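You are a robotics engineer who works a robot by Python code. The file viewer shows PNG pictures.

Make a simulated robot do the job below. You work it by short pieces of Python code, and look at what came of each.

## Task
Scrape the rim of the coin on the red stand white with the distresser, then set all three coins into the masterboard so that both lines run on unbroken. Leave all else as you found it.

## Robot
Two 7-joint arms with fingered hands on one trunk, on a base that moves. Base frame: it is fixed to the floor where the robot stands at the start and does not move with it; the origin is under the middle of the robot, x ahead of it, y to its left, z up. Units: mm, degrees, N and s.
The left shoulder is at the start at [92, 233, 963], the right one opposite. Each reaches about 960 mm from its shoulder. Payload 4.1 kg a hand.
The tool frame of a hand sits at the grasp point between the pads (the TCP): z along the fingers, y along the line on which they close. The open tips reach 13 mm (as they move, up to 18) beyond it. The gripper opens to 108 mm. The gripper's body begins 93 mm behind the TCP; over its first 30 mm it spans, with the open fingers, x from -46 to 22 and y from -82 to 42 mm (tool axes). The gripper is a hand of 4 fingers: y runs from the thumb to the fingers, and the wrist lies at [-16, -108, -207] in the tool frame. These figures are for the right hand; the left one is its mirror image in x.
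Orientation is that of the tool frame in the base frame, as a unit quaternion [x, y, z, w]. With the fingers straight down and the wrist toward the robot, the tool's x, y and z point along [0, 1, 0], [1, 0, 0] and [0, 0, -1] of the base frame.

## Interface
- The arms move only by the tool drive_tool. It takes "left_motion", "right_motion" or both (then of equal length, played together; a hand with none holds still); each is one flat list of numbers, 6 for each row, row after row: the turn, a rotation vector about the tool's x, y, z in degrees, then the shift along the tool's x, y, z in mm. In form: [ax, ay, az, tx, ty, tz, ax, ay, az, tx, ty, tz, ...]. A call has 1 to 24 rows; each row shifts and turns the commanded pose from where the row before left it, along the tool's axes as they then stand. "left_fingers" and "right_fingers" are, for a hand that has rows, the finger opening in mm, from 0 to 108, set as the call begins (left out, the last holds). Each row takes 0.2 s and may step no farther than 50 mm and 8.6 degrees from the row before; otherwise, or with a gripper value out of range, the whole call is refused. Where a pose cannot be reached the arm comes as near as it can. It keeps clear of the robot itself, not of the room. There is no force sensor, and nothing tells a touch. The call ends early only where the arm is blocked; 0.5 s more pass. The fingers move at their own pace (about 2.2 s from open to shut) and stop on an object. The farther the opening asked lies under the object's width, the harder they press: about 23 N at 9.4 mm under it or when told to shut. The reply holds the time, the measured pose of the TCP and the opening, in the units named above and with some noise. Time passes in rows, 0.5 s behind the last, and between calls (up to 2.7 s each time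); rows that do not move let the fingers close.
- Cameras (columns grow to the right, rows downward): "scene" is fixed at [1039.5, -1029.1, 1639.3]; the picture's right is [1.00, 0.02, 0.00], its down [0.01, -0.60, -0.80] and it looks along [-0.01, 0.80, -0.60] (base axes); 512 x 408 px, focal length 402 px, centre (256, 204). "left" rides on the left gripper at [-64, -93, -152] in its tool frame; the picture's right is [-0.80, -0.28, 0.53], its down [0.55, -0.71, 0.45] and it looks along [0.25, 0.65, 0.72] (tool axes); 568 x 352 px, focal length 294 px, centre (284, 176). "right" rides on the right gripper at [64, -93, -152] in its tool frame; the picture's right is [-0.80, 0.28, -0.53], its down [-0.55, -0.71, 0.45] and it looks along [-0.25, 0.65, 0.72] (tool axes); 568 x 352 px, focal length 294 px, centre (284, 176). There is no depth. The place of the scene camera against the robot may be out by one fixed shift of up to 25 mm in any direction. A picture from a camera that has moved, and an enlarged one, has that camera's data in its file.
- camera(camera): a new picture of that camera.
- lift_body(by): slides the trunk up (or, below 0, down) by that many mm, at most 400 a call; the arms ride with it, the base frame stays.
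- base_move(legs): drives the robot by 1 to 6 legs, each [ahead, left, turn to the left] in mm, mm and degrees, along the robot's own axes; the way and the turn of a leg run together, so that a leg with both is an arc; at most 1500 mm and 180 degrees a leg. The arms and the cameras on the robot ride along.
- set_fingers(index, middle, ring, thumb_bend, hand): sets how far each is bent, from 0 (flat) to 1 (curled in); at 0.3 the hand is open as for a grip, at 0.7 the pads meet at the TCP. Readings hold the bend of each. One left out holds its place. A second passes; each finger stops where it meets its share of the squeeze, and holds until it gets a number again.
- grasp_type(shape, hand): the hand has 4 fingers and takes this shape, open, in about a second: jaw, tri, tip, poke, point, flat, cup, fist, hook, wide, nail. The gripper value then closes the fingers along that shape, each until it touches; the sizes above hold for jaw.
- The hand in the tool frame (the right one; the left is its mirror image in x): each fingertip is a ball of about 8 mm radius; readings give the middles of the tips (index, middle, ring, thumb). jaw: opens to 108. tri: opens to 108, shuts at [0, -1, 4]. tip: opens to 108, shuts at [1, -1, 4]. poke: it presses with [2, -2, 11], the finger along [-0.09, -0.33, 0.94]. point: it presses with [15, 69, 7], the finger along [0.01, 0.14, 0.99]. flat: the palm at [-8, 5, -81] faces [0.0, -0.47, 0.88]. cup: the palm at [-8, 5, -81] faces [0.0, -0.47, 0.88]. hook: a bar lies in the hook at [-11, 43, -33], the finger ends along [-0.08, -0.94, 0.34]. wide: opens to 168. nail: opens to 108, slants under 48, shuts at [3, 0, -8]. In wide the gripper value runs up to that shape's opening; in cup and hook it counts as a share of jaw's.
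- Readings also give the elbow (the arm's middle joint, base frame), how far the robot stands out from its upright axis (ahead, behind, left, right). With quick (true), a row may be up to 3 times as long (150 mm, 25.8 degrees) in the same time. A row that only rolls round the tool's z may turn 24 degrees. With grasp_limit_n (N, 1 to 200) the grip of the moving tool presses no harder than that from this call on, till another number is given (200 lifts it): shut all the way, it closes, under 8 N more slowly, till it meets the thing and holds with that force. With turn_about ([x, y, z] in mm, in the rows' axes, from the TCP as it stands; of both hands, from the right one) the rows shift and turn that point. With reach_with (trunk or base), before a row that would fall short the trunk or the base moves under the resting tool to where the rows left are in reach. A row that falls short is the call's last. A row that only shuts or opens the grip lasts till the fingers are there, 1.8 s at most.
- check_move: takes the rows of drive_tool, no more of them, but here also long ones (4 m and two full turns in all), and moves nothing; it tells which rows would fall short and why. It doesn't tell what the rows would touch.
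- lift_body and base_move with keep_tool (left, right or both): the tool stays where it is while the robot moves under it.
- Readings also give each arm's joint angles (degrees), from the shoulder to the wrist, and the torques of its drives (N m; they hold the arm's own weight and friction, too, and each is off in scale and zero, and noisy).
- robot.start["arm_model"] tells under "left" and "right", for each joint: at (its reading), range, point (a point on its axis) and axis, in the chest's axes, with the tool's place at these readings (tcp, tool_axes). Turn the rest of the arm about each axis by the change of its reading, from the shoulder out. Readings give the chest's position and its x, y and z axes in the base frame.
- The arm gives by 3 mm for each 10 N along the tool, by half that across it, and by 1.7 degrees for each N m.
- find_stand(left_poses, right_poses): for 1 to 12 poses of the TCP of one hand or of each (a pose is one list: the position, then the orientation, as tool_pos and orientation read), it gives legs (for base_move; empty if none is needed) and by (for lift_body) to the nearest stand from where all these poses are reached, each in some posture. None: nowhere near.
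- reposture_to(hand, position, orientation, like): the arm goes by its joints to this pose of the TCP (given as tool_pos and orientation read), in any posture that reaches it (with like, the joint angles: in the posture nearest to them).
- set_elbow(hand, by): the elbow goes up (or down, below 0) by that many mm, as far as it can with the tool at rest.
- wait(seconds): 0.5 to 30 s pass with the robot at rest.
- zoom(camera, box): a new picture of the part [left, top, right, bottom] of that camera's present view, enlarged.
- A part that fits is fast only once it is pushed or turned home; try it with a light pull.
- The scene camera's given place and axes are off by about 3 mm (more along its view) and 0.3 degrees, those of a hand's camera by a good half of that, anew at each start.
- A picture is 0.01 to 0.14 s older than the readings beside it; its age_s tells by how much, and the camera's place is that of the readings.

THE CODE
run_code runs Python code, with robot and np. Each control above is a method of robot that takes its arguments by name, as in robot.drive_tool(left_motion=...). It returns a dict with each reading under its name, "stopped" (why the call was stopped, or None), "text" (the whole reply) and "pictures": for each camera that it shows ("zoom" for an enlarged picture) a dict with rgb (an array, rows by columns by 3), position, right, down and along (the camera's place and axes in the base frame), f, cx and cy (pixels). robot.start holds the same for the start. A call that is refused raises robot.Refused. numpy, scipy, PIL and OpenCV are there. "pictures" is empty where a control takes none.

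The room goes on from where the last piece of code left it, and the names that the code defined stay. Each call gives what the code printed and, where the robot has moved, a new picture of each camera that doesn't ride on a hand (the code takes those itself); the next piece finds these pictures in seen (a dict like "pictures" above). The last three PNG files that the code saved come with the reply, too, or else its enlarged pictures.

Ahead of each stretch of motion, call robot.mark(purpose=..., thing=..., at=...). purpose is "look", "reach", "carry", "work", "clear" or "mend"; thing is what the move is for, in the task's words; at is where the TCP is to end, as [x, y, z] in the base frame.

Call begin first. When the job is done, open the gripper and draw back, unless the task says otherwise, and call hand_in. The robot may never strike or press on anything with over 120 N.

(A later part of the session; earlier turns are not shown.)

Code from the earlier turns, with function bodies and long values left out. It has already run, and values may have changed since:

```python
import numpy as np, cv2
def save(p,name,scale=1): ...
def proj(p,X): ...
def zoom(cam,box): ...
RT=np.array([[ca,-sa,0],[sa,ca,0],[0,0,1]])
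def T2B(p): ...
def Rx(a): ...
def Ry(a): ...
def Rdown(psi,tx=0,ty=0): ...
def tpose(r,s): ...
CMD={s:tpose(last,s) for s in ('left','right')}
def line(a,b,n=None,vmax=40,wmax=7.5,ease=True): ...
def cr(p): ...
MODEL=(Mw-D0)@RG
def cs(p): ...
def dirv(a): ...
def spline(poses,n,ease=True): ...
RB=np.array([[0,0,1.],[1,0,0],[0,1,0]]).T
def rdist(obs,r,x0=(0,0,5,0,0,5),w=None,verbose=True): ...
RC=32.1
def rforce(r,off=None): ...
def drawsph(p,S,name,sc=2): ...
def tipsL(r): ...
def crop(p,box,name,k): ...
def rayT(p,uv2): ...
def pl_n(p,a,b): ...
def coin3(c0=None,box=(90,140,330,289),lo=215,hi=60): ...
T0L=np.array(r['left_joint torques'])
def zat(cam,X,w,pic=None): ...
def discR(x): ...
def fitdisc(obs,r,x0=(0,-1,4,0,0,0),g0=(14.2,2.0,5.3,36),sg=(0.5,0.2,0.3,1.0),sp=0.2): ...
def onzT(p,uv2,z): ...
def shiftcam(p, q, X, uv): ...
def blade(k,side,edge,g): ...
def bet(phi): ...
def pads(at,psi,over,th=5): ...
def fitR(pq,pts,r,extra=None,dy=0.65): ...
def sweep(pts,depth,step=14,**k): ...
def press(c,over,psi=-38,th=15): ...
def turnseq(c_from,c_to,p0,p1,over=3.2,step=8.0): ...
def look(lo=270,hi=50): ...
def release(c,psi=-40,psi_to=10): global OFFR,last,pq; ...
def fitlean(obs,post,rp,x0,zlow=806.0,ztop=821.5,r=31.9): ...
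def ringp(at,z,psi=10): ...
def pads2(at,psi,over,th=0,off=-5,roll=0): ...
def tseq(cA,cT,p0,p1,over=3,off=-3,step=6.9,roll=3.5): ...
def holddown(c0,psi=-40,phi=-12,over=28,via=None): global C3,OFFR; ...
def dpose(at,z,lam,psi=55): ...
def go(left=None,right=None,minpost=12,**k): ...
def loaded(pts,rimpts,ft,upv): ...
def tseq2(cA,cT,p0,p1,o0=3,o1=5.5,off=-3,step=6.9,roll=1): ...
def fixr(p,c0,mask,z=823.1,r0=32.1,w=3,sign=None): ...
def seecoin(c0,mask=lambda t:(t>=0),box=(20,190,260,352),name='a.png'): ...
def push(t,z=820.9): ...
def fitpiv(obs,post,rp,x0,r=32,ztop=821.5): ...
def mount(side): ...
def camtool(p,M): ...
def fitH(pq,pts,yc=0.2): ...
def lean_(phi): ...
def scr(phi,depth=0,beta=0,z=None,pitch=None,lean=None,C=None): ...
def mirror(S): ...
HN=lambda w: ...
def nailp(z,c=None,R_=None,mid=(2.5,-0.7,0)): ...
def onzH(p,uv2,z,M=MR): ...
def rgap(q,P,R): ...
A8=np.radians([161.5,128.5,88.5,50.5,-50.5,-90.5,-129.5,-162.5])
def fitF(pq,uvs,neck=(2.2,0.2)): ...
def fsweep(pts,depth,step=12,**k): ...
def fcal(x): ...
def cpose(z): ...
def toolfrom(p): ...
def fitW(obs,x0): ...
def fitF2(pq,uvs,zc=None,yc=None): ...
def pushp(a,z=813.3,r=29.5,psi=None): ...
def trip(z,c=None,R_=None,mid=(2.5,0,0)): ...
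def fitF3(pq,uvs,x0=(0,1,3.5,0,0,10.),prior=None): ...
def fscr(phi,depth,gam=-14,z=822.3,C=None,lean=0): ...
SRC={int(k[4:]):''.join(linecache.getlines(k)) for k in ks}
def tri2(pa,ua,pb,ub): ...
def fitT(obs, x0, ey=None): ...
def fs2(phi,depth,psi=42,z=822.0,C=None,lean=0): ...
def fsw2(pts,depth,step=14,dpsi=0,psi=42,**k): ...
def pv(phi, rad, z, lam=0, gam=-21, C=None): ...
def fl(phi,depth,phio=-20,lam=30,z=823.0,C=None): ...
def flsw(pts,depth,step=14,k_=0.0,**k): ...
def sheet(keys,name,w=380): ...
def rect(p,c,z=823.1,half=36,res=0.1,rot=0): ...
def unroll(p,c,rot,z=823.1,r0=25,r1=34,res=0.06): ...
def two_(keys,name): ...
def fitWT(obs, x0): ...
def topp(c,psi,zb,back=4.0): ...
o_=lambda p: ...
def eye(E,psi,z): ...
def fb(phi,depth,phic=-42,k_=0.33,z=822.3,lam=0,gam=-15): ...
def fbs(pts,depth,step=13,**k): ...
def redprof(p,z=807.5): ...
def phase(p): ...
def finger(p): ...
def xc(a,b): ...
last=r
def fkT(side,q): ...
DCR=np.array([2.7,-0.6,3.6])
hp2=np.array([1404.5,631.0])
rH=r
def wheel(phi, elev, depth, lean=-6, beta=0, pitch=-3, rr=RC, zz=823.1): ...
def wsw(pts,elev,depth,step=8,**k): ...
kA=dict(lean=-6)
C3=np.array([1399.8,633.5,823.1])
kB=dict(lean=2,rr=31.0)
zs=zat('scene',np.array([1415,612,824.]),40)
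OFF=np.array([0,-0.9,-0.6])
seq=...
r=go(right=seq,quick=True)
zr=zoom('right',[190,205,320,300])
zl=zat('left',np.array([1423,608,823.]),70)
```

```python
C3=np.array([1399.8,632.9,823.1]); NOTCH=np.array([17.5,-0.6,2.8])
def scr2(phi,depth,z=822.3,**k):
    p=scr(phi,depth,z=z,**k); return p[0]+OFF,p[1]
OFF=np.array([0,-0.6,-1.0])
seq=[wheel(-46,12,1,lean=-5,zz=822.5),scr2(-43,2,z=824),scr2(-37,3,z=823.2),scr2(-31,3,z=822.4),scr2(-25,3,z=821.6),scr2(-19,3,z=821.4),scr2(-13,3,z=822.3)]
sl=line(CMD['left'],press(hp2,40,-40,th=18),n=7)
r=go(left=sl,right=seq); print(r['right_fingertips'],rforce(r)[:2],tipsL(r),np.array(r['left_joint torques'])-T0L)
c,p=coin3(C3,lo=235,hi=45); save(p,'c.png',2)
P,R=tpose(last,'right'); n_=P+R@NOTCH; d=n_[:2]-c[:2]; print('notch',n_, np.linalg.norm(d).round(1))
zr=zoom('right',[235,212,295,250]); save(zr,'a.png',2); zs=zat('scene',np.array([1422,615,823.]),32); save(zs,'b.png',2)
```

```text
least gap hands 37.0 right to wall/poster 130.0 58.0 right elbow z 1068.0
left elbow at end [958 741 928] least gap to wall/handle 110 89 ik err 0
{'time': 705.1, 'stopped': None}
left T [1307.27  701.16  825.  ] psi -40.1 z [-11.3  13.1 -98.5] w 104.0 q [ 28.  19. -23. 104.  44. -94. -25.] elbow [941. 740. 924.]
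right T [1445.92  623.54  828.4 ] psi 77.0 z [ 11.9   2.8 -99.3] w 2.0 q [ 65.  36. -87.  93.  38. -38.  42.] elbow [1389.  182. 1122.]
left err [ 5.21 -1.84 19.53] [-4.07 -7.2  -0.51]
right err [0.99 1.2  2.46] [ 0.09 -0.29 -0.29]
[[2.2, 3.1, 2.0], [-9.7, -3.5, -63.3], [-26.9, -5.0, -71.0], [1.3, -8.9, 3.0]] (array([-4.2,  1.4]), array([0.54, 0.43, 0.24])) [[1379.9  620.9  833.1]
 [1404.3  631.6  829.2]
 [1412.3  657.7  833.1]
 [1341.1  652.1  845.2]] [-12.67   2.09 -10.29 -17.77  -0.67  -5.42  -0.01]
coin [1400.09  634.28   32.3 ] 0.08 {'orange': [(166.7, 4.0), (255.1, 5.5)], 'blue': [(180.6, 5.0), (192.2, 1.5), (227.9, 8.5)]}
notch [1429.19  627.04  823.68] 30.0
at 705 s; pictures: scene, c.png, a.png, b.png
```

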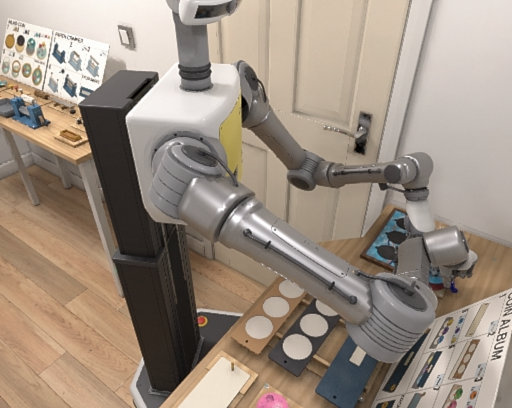

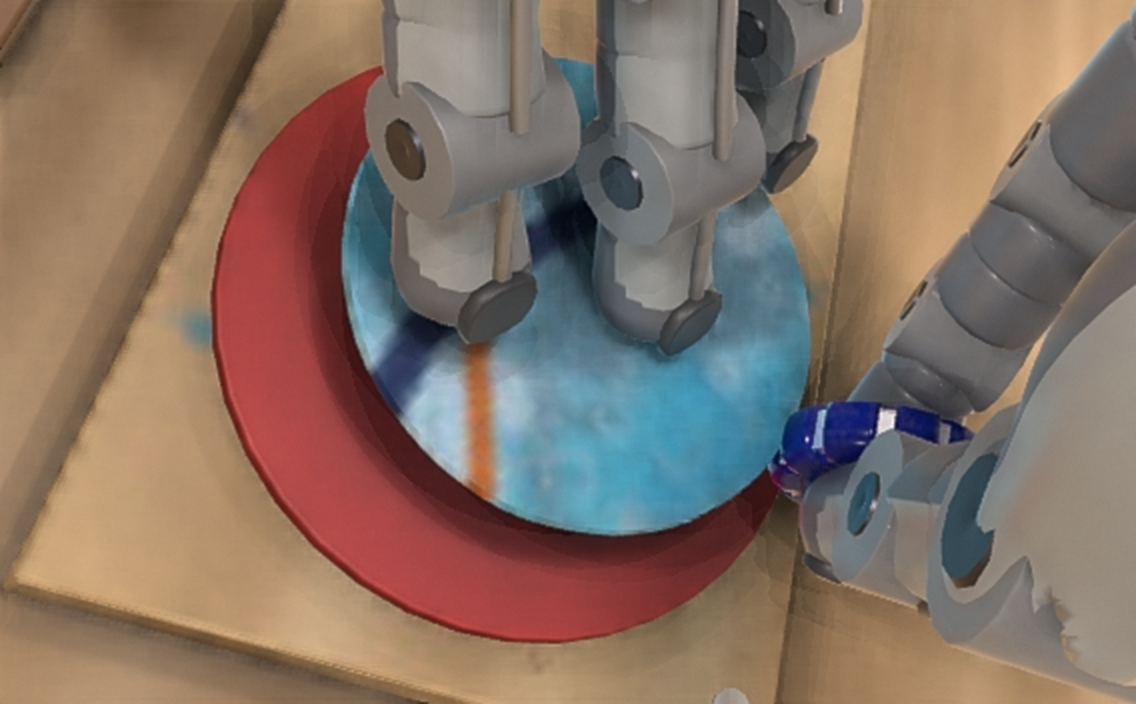

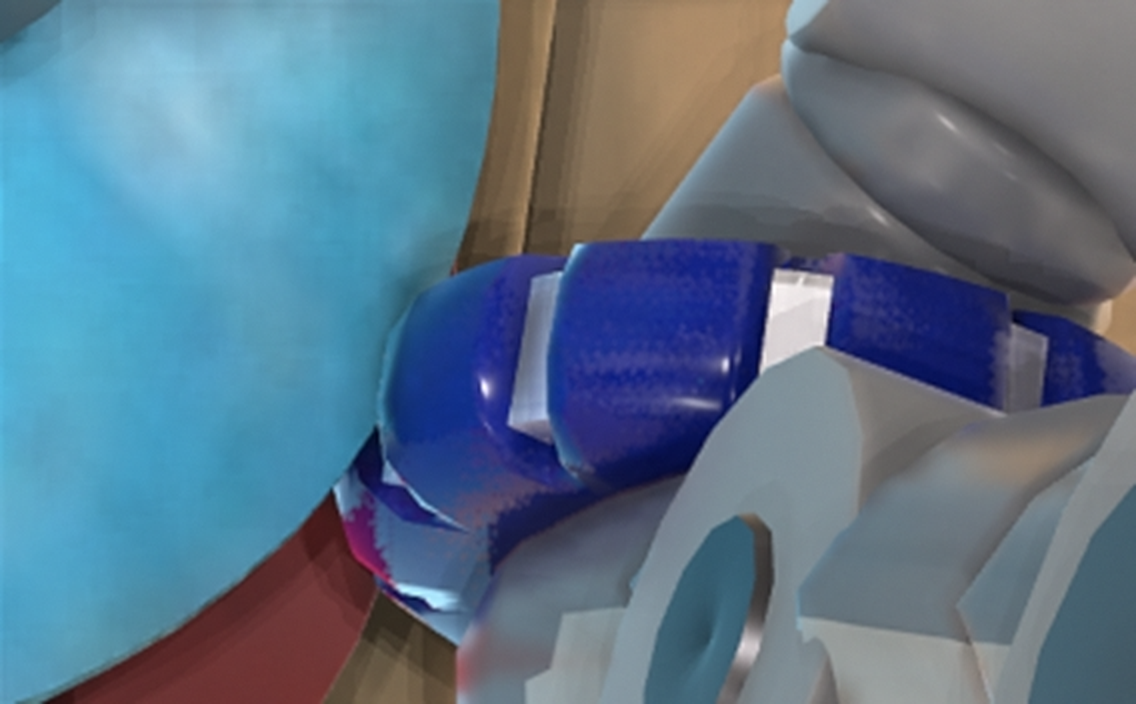

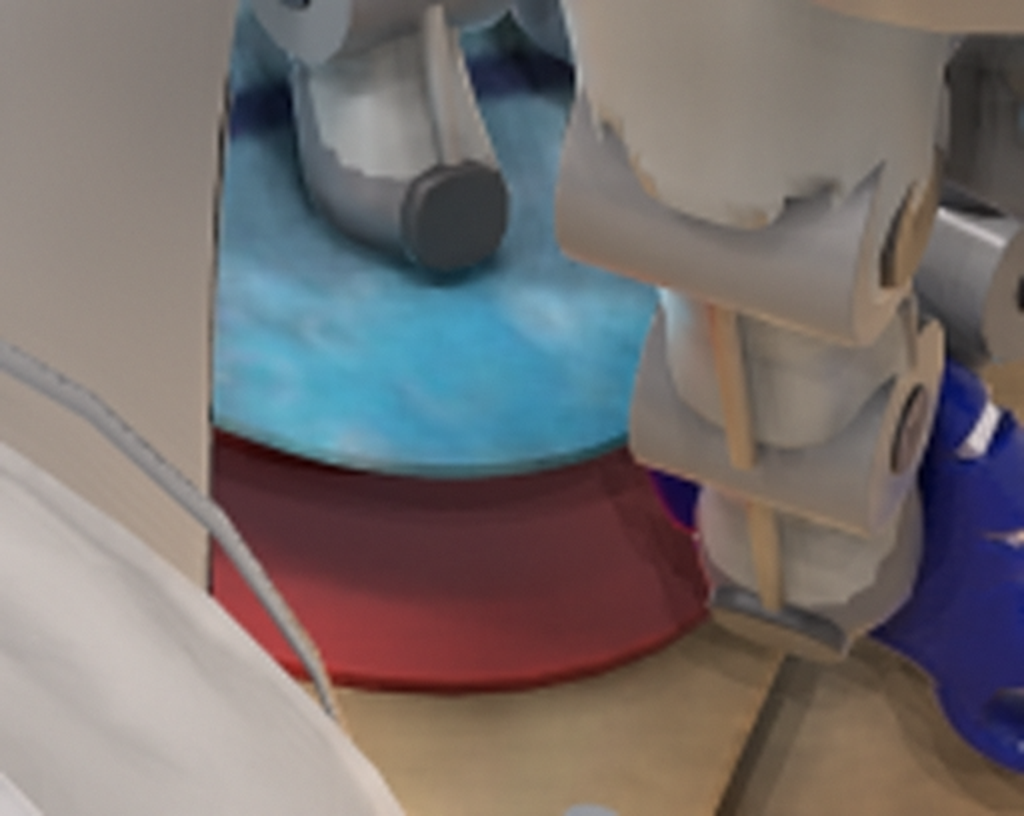

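```python
C3=np.array([1400.0,633.6,823.1]); OFF=np.array([0,-0.6,-1.6])
def fast(phi,depth,pc=-42,k_=0.7,z=822.3): return scr2(phi,depth,z=z,beta=-(1-k_)*(phi-pc),lean=-5)
seq=[fast(-12,6)]
for i in range(4): seq+=[fast(-42,8.5),fast(-72,8),fast(-42,8.5),fast(-12,8)]
seq+=[fast(-10,8)]
r=go(right=seq,quick=True); print(r['right_fingertips'],rforce(r)[:2],tipsL(r)[1])
c,p=coin3(C3,lo=235,hi=45); save(p,'c.png',2)
P,R=tpose(last,'right'); n_=P+R@NOTCH; d=n_[:2]-c[:2]; print('notch',n_, np.linalg.norm(d).round(1))
zr=zoom('right',[235,212,295,250]); save(zr,'a.png',2); zs=zat('scene',np.array([1415,615,823.]),36); save(zs,'b.png',2)
```

```text
least gap hands 34.0 right to wall/poster 130.0 70.0 right elbow z 1045.0
{'time': 710.1, 'stopped': None}
left T [1307.03  700.63  825.2 ] psi -40.1 z [-11.3  13.1 -98.5] w 104.0 q [ 28.  19. -23. 104.  44. -94. -25.] elbow [941. 741. 924.]
right T [1439.38  625.12  826.6 ] psi 70.4 z [ 10.7   1.4 -99.4] w 2.4 q [ 63.  34. -84.  93.  34. -44.  49.] elbow [1384.  183. 1104.]
right err [-0.7   1.64  1.56] [-0.33 -0.42 -0.26]
[[1.0, 8.0, 4.2], [-9.7, -3.5, -63.3], [-26.9, -5.0, -71.0], [2.1, -5.5, 2.6]] (array([-0.8,  1.9]), array([ 0.27, -0.11,  0.05])) [1404.1  632.4  828.1]
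coin [1398.45  633.53   32.03] 0.08 {'orange': [(249.6, 5.5)], 'blue': [(222.2, 8.0)]}
notch [1423.09  630.5   822.11] 24.8
at 710 s; pictures: scene, c.png, a.png, b.png
```

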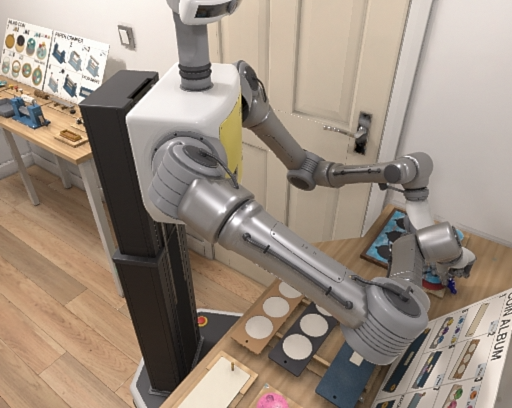

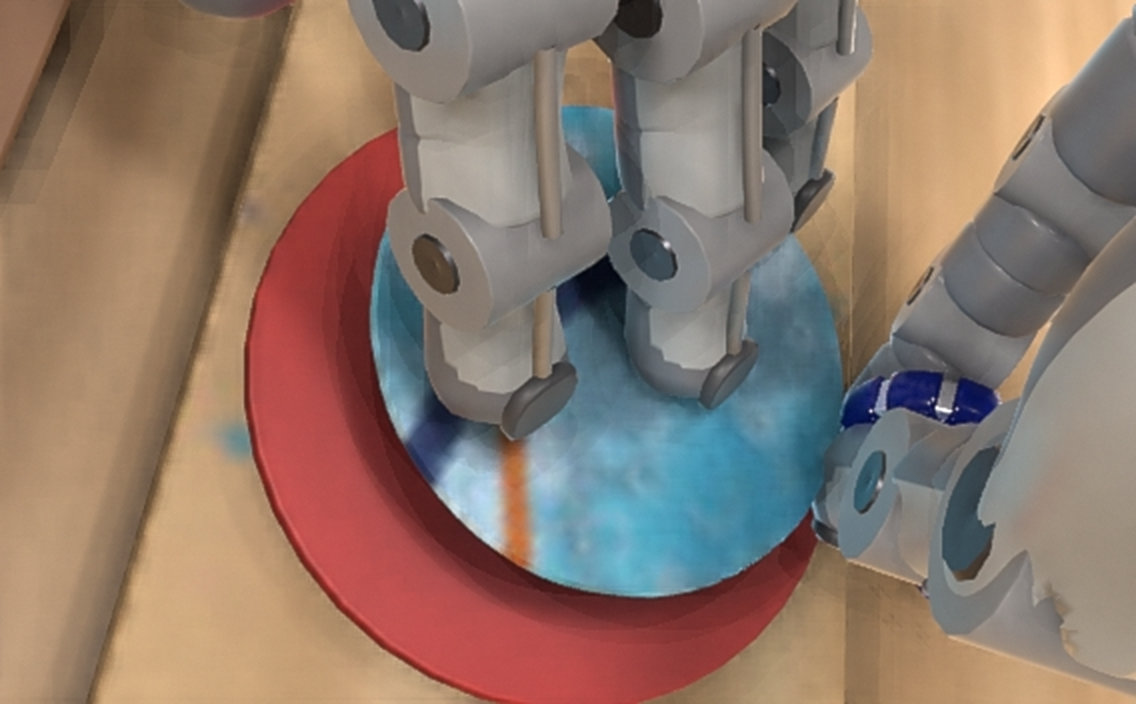

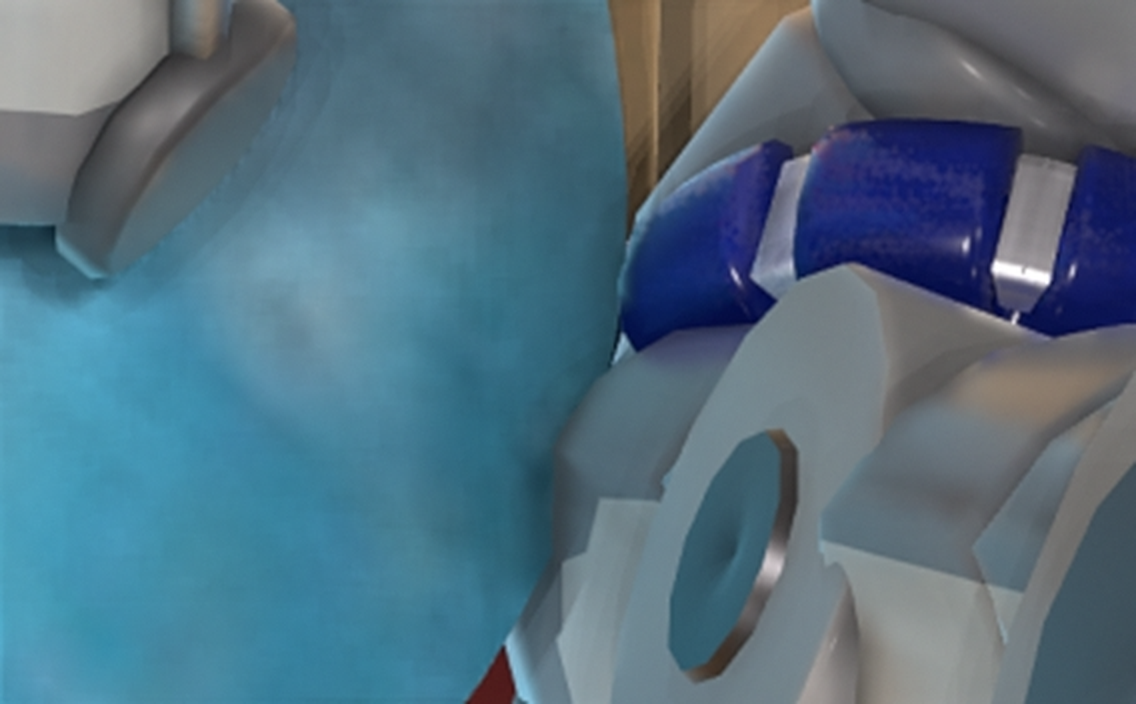

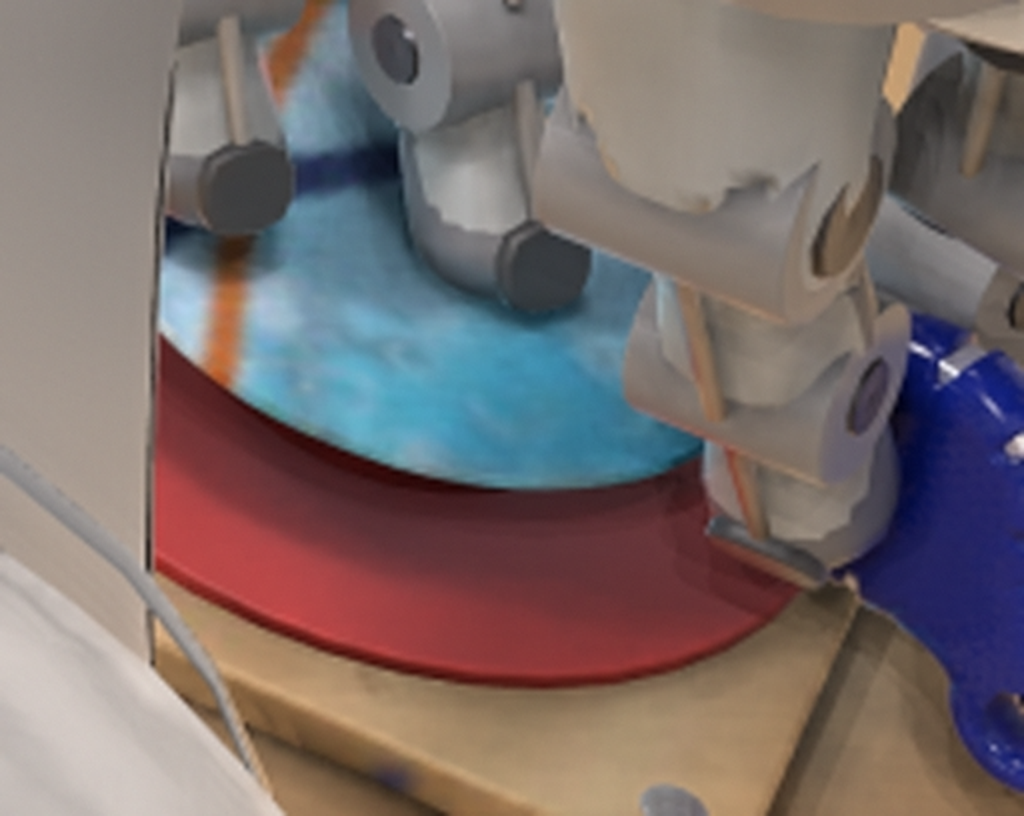

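```python
P0,R0=CMD['right']
g=(np.array([1466.,606.,830.]),Rdown(45)@Rx(-2))
sr=spline([CMD['right'],(P0+np.array([12,-3,1.]),R0),g],5)
sl=line(CMD['left'],press(hp2,30,-40,th=16),n=5)
robot.mark(purpose='mend',thing='distresser',at=list(T2B(g[0])))
r=go(left=sl,right=sr); print(r['right_fingertips'],r['right_gripper_width'])
zr=zoom('right',[250,205,340,270]); save(zr,'a.png',2); zs=zat('scene',np.array([1470,600,824.]),30); save(zs,'b.png',2)
zc=zat('scene',np.array([1405,625,823.]),34); save(zc,'c.png',2)
```

```text
least gap hands 46.0 right to wall/poster 98.0 61.0 right elbow z 1078.0
left elbow at end [955 741 927] least gap to wall/handle 111 90 ik err 0
{'time': 711.6, 'stopped': None}
left T [1308.98  699.91  825.3 ] psi -40.0 z [-11.2  12.7 -98.6] w 104.0 q [ 28.  19. -23. 105.  44. -94. -25.] elbow [944. 742. 920.]
right T [1465.17  607.89  831.3 ] psi 44.9 z [  3.    2.1 -99.9] w 2.3 q [ 59.  33. -78.  94.  28. -59.  69.] elbow [1374.  176. 1081.]
left err [ 5.58 -2.1  13.9 ] [-3.01 -5.76 -0.35]
right err [-0.83  1.89  1.3 ] [-0.19 -0.31 -0.12]
[[1.0, 8.0, 4.2], [-9.7, -3.5, -63.3], [-26.9, -5.0, -71.0], [2.1, -5.5, 1.6]] 2.3
at 712 s; pictures: scene, a.png, b.png, c.png
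```

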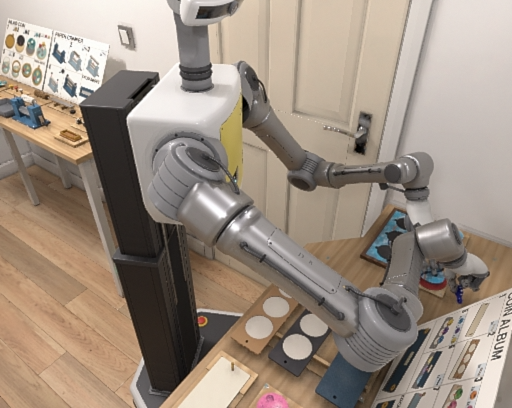

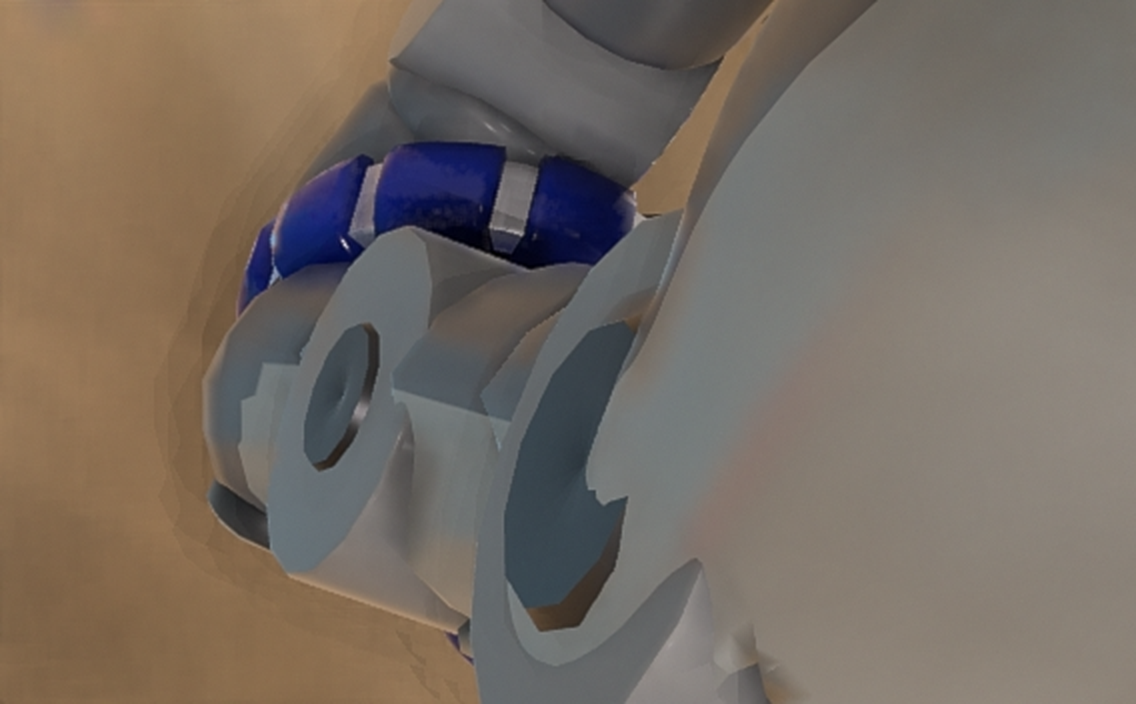

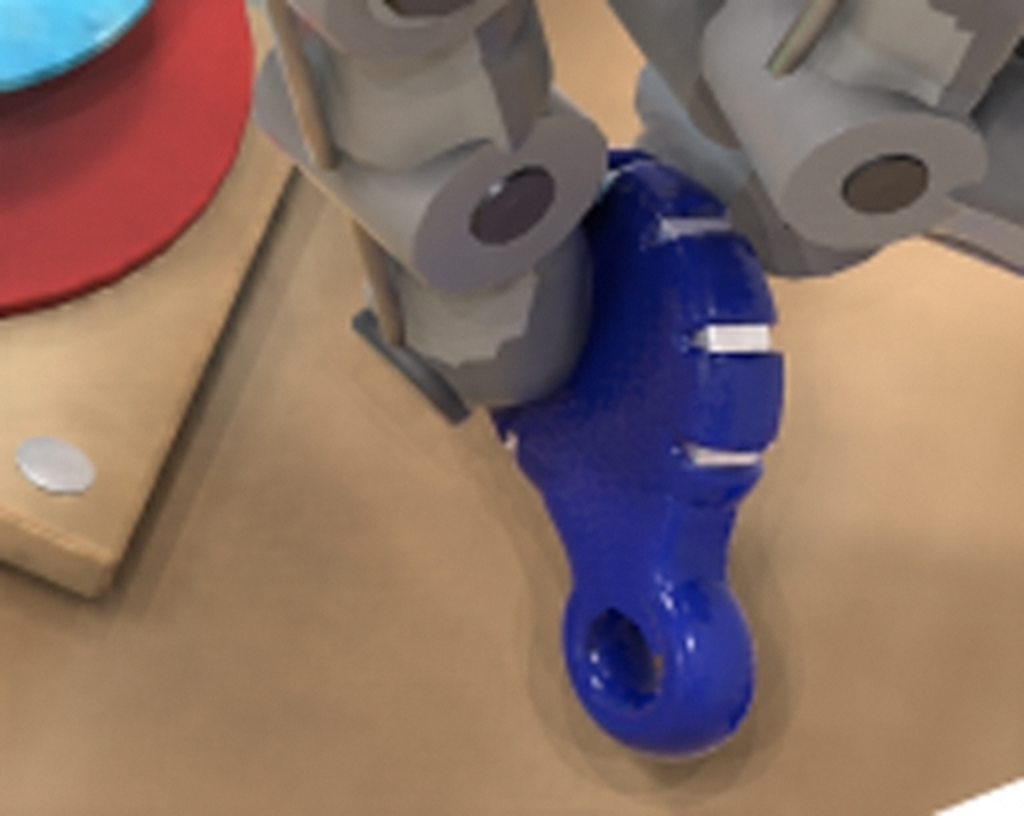

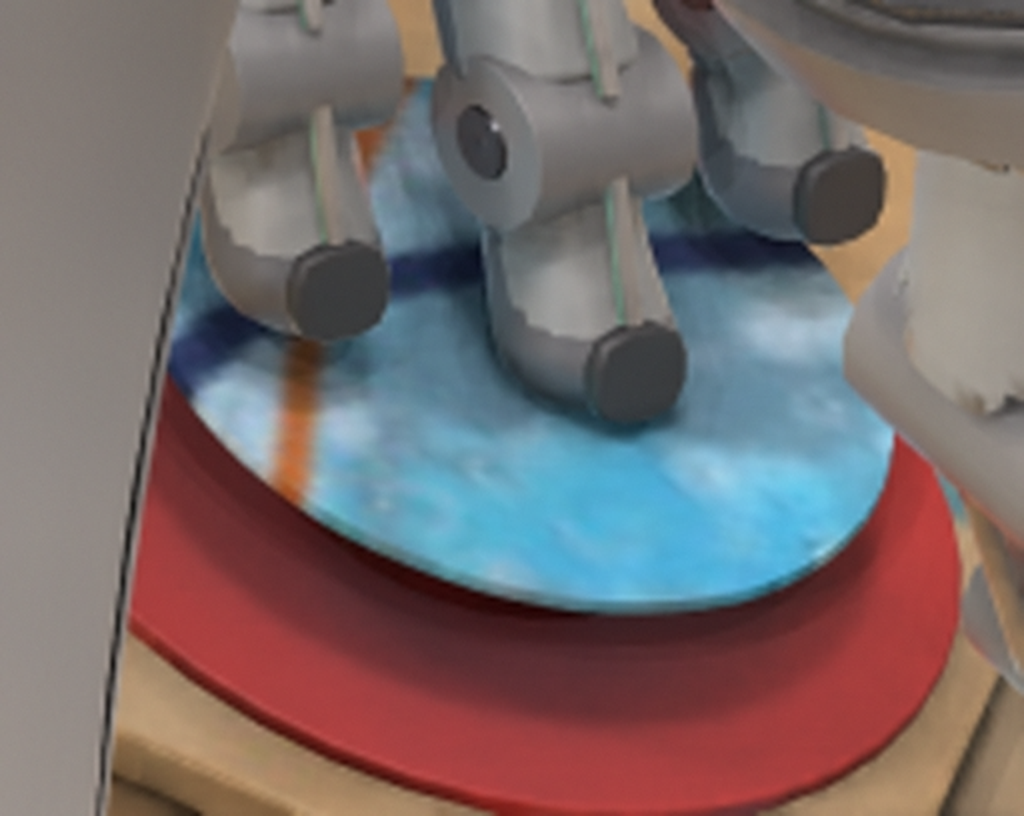

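```python
oR=(cr(zr),(3,4,5),[(275,275),(362,240),(505,243)])
oS=(cs(zs),(5,6,7,0),[(668,228),(700,340),(688,457),(510,440)])
x0=(-5,0,6,0,0,60)
xx,Rm_=rdist([oR,oS],last,x0); print((xx[:3]+MODEL@Rm_.T).round(1))
oS=(cs(zs),(4,5,6,0),[(668,228),(700,340),(688,457),(510,440)])
rdist([oR,oS],last,x0)
P,R=tpose(last,'right'); e_=xx[:3]+Rm_@np.array([24.3,0,-2.5]); print(e_,proj(cs(zs),RT@(P+R@e_))*2)
```

```text
in right hand: centre [-4.31  7.03 10.25] tilt x,z [16.37 -1.08] gamma 66.0 res 6.8
[[ -7.6   0.2  21.8]
 [  1.1   0.3  21. ]
 [  7.3   1.9  15.1]
 [  8.8   3.9   8.2]
 [  5.6   6.2   0.8]
 [ -0.5   7.4  -3.1]
 [ -9.2   7.4  -2.5]
 [-16.1   5.7   3.8]]
in right hand: centre [ 0.66 13.14 18.36] tilt x,z [  3.62 -31.59] gamma 32.5 res 13.7
[-26.59   2.26  19.07] [680.58 686.07]
at 712 s; pictures: none, as the robot has not moved
```

```python
p=robot.camera(camera='scene')['pictures']['scene']; save(p,'a.png',2)
p=zat('scene',[1401,633,822],85); save(p,'b.png',2)
p=robot.camera(camera='right')['pictures']['right']; save(p,'c.png',2)
print(robot.start.keys())
print(robot.start.get('text','')[:3000])
```

```text
dict_keys(['stopped', 'text', 'time', 'left_tool_pos', 'left_orientation', 'left_gripper_width', 'left_shape', 'left_bend', 'left_fingertips', 'left_joint angles', 'left_joint torques', 'left_elbow', 'right_tool_pos', 'right_orientation', 'right_gripper_width', 'right_shape', 'right_bend', 'right_fingertips', 'right_joint angles', 'right_joint torques', 'right_elbow', 'trunk travel left (down, up)', 'robot x, y, heading', 'stands out', 'chest position', 'chest axes', 'pictures', 'arm_model'])
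time: 0.0
left_tool_pos: [616.0, 130.1, 1041.5]
left_orientation: [0.707, 0.708, 0.0, 0.0]
left_gripper_width: 107.5
left_shape: jaw
left_bend: [0.3, 0.3, 0.3, 0.3]
left_fingertips: [[-8.7, 61.2, 3.4], [9.8, 61.7, 4.0], [27.6, 62.1, -0.6], [7.1, -61.2, 1.8]]
left_joint angles: [88.0, 47.8, -35.8, 112.0, 71.8, -115.4, 70.4]
left_joint torques: [12.94, 6.99, 9.99, -3.87, -1.03, 0.36, 0.0]
left_elbow: [432.2, 404.9, 1031.2]
right_tool_pos: [537.2, -360.9, 957.0]
right_orientation: [0.706, 0.708, -0.001, 0.0]
right_gripper_width: 107.6
right_shape: jaw
right_bend: [0.3, 0.3, 0.3, 0.3]
right_fingertips: [[8.8, 60.1, 3.9], [-10.4, 61.3, 3.5], [-27.3, 61.6, -0.3], [-7.3, -60.7, 2.0]]
right_joint angles: [52.6, 85.9, -15.5, 129.9, 83.5, -93.3, 55.5]
right_joint torques: [12.33, 15.78, 11.08, -2.72, -1.54, 0.38, -0.01]
right_elbow: [221.9, -593.1, 996.5]
trunk travel left (down, up): [-450.0, 490.0]
robot x, y, heading: [-0.1, 2.8, 0.2]
stands out: [698.0, 289.0, 478.0, 670.0]
chest position: [4.0, -0.3, 943.6]
chest axes: [[1.0, 0.0, -0.0038], [0.0, 1.0, 0.001], [0.0038, -0.001, 1.0]]
at 712 s; pictures: a.png, b.png, c.png
```

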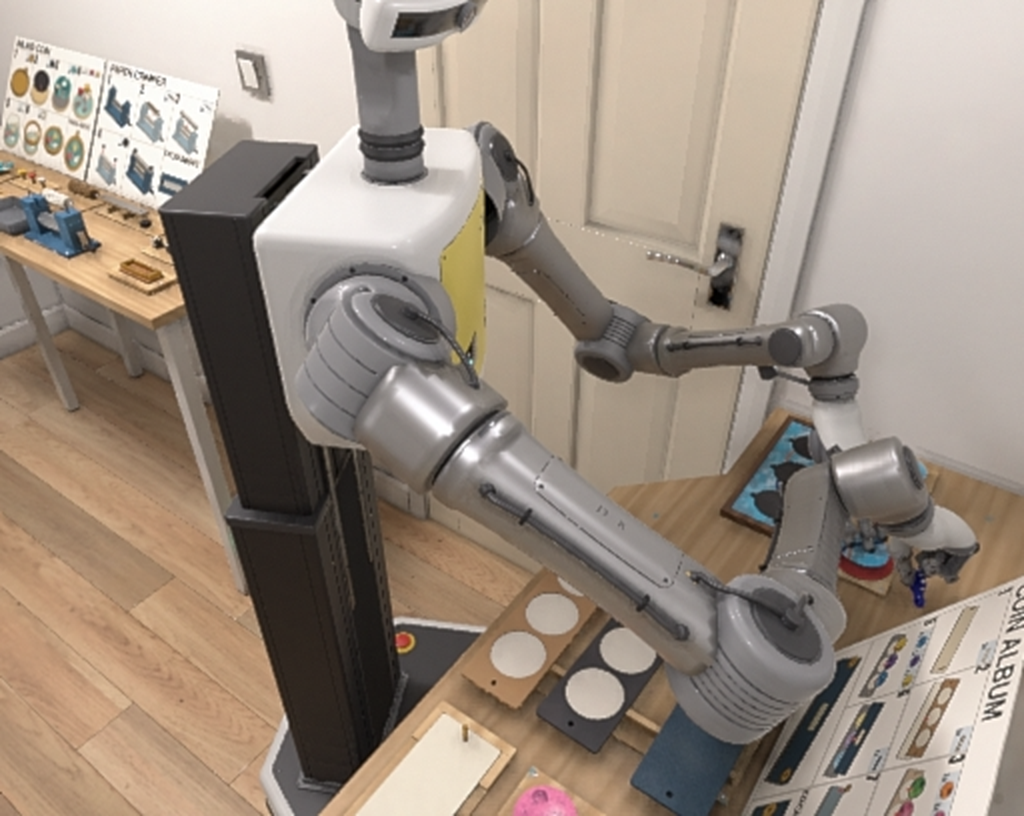

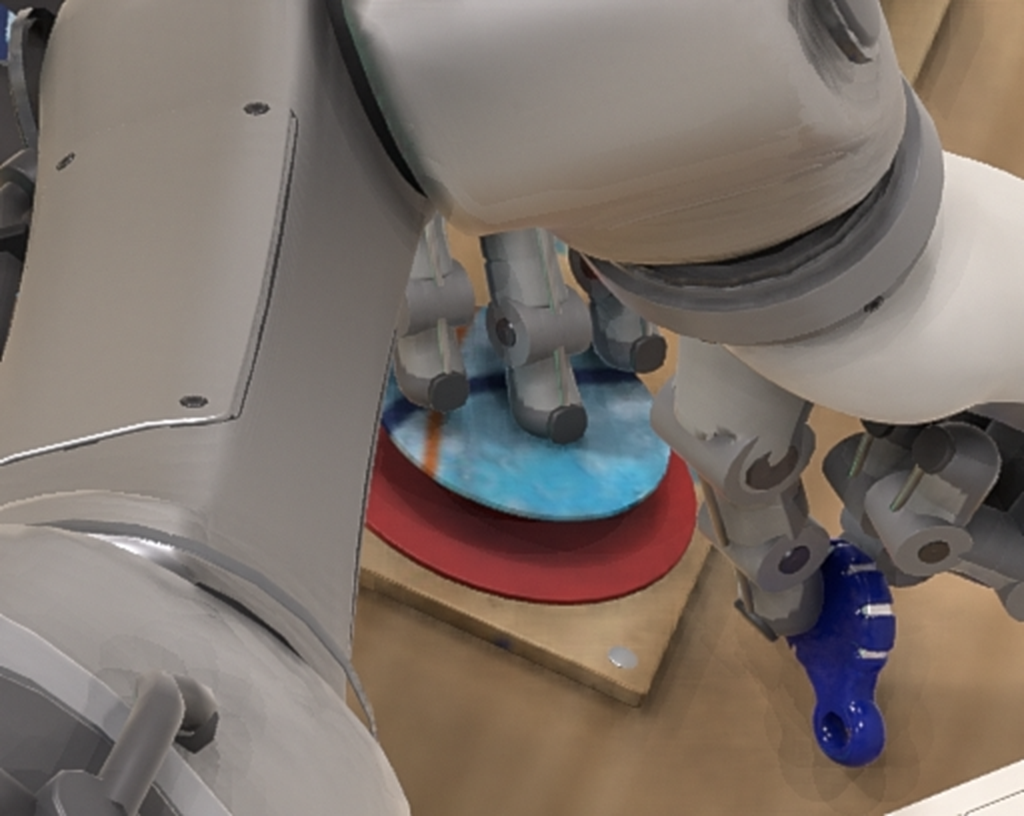

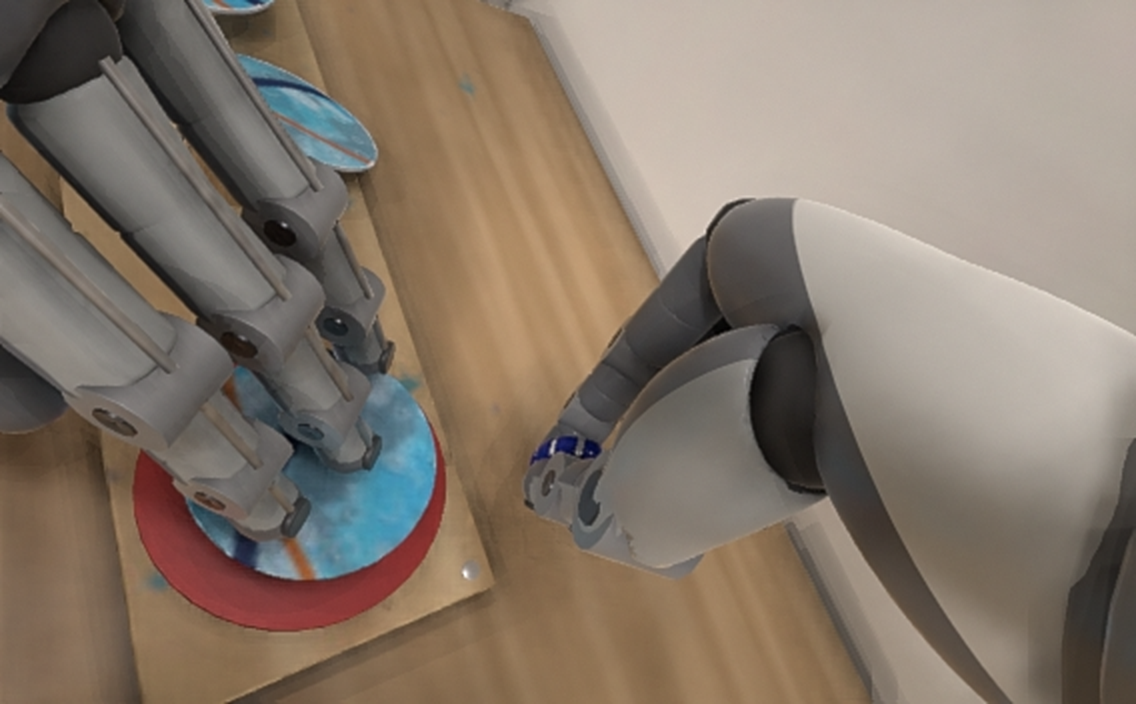

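```python
p=zoom('right',[110,240,205,299]); save(p,'a.png',2)
p=zoom('right',[105,20,200,90]); save(p,'b.png',2)
p=robot.camera(camera='left')['pictures']['left']; save(p,'c.png',2)
```

```text
at 712 s; pictures: a.png, b.png, c.png
```

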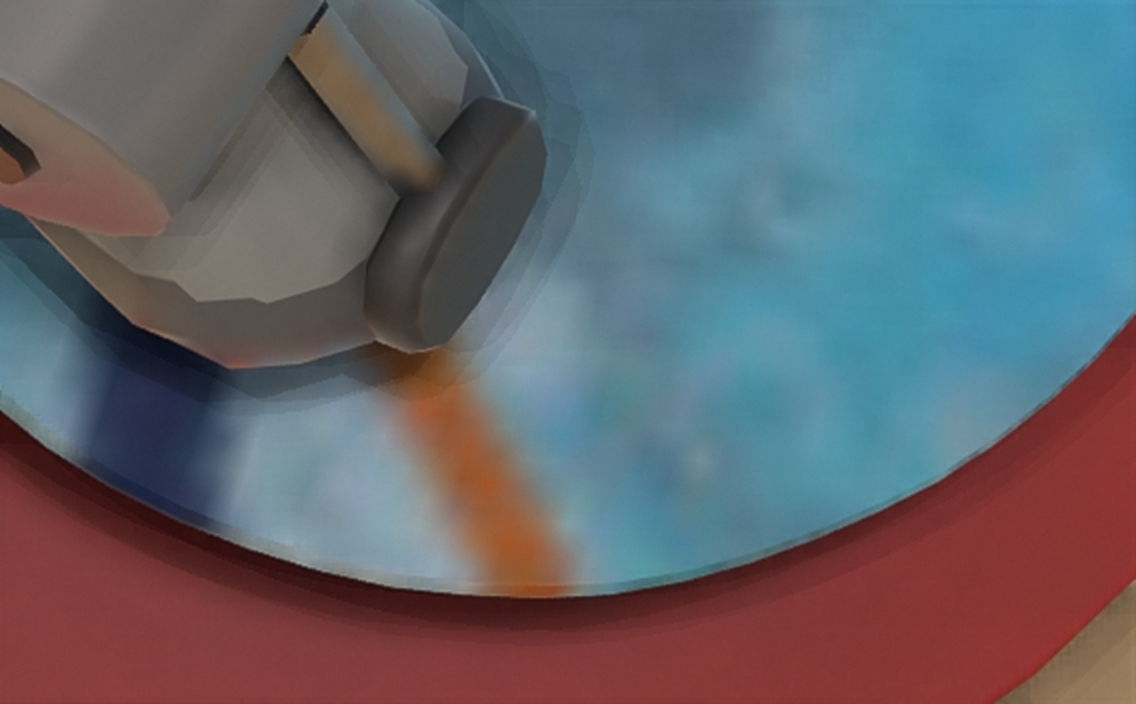

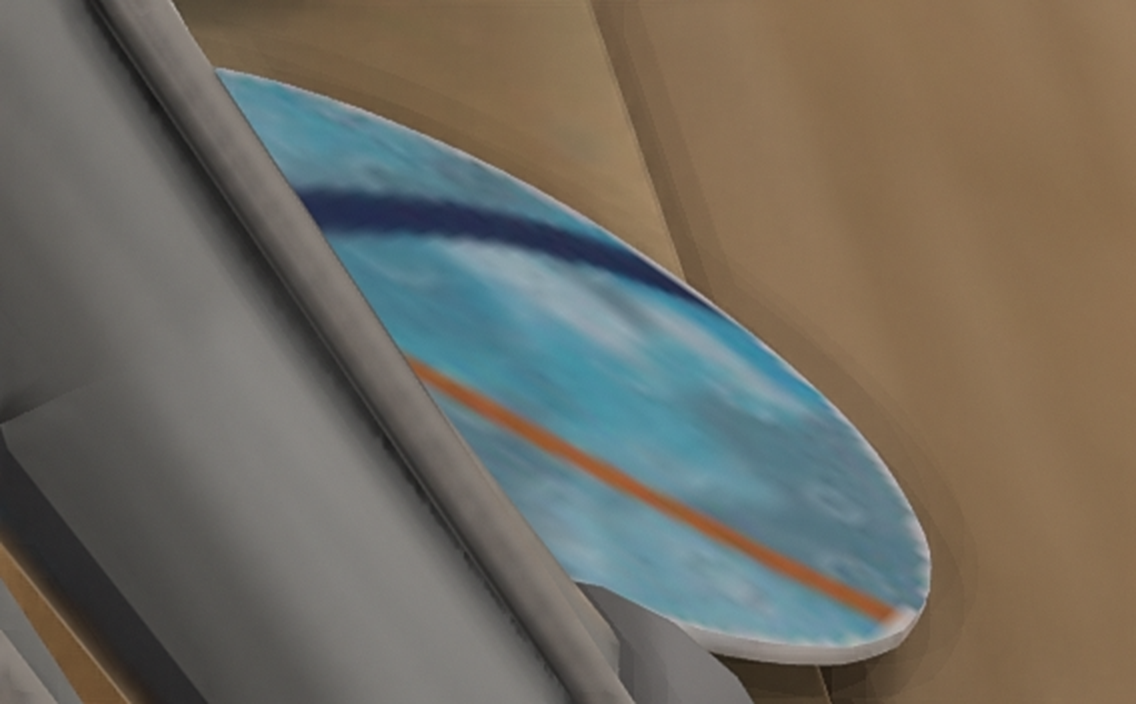

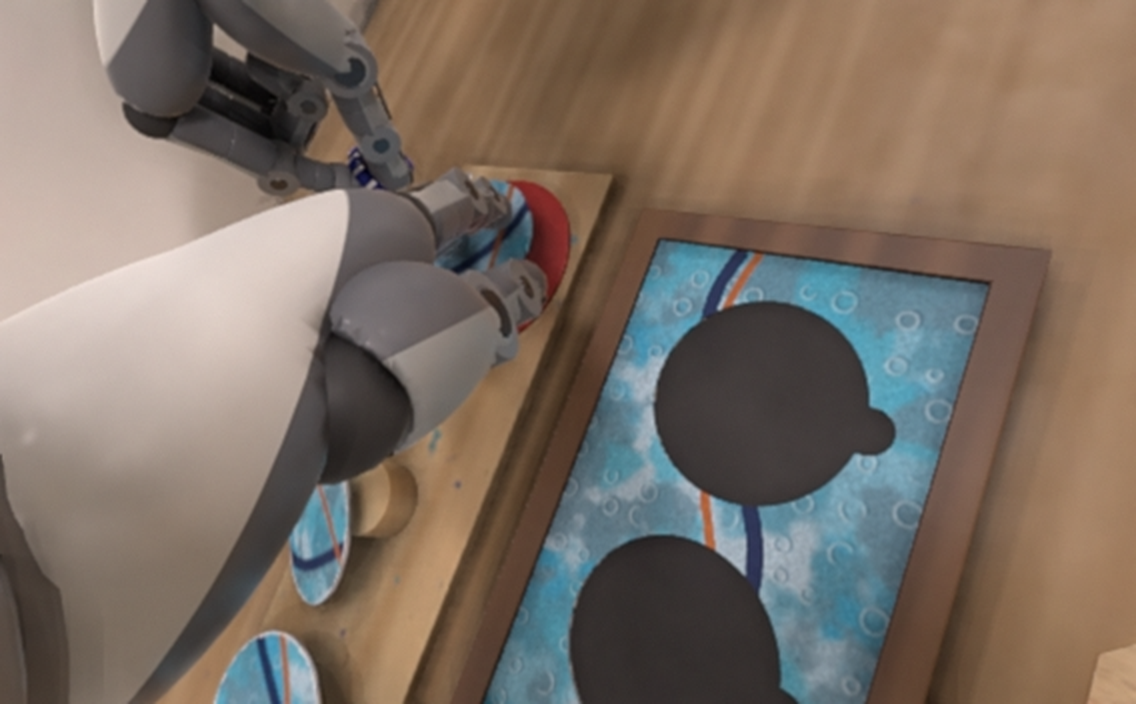

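```python
p=zoom('left',[150,58,245,117]); save(p,'a.png',2)
p=zoom('right',[240,195,335,254]); save(p,'b.png',2)
p=zoom('scene',[0,15,115,107]); save(p,'c.png',2)
```

```text
at 712 s; pictures: a.png, b.png, c.png
```

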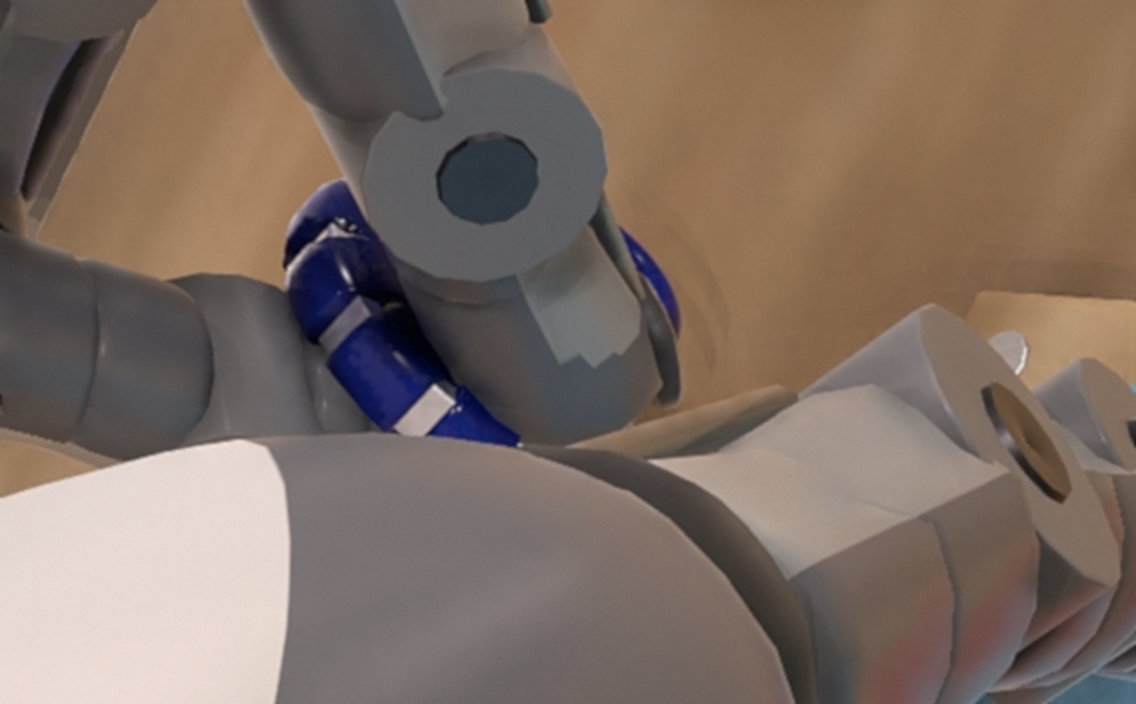

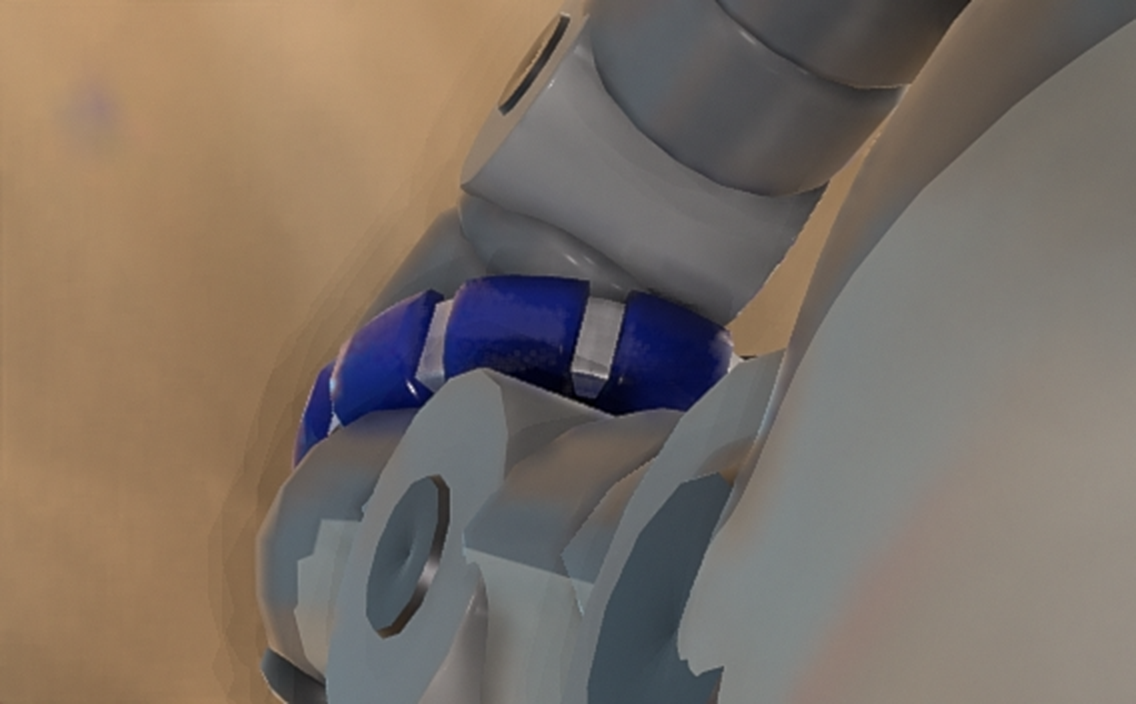

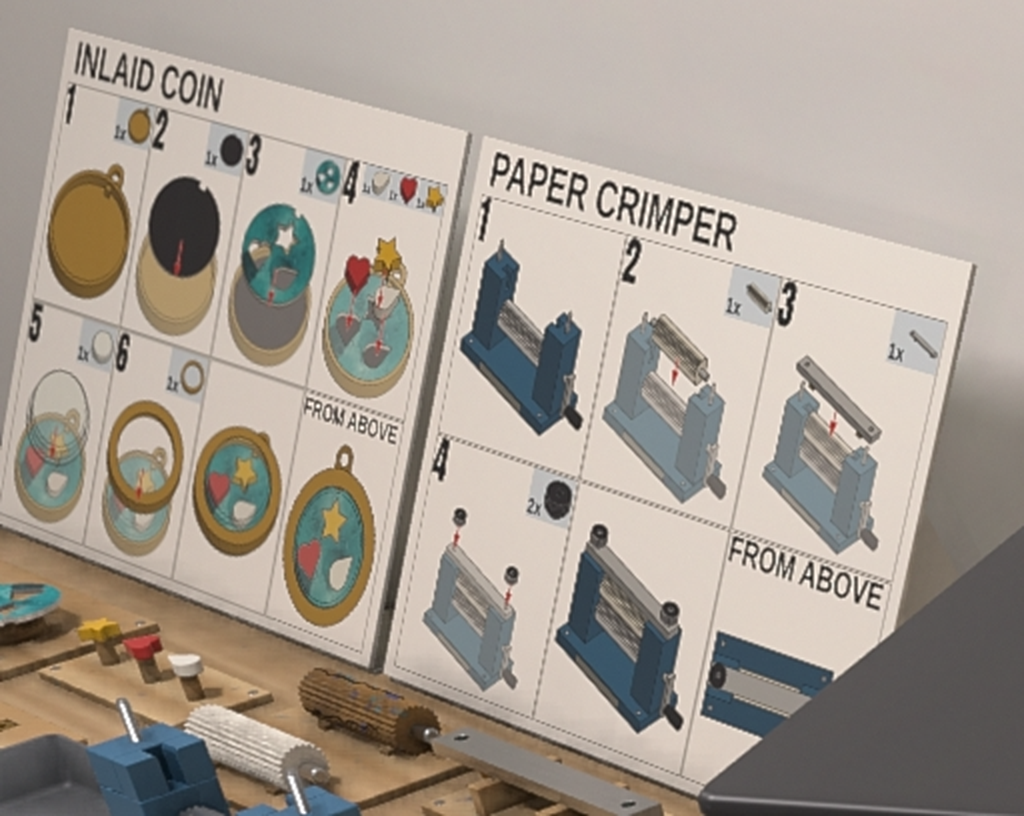

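```python
ks=sorted(SRC.keys())
for i in ks:
    if i>=398:
        s=SRC[i]; s=s if isinstance(s,str) else ''.join(s)
        if 'go(' in s and 'items=' not in s and 'ks' not in s[:12]: print('#',i); print(s[:520])
```

```text
# 398
r=go(right=seq,quick=True)
print(r['right_fingertips'],r['right_gripper_width'],rforce(r)[0])
c,p=coin3(C3,lo=235,hi=45)
pq=zoom('right',[200,180,330,290]); save(pq,'a.png',2)
pz=zat('scene',np.array([1412,608,822.]),45); save(pz,'b.png',2)
at 712 s; pictures: none, as the robot has not moved
```

```python
print(np.degrees(A8).round(1)); print(MODEL.round(1)); print(RB)
P,R=tpose(last,'right'); print(P,last['right_fingertips'])
pS=zat('scene',P+R@np.array([-8,0,10]),42); save(pS,'a.png',2)
pL=zoom('left',[160,62,225,102]); save(pL,'b.png',2)
pR=zoom('right',[250,205,315,245]); save(pR,'c.png',2)
```

```text
[ 161.5  128.5   88.5   50.5  -50.5  -90.5 -129.5 -162.5]
[[  8.2  10.6  -3.3]
 [ -0.1  13.4  -3.3]
 [ -8.2  10.3  -3.3]
 [-12.5   4.3  -3.3]
 [-12.7  -4.   -3.3]
 [ -8.8 -10.3  -3.3]
 [ -0.6 -13.3  -3.3]
 [  8.4 -10.1  -3.3]]
[[0. 1. 0.]
 [0. 0. 1.]
 [1. 0. 0.]]
[1465.17  607.89  831.3 ] [[1.0, 8.0, 4.2], [-9.7, -3.5, -63.3], [-26.9, -5.0, -71.0], [2.1, -5.5, 1.6]]
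at 712 s; pictures: a.png, b.png, c.png
```

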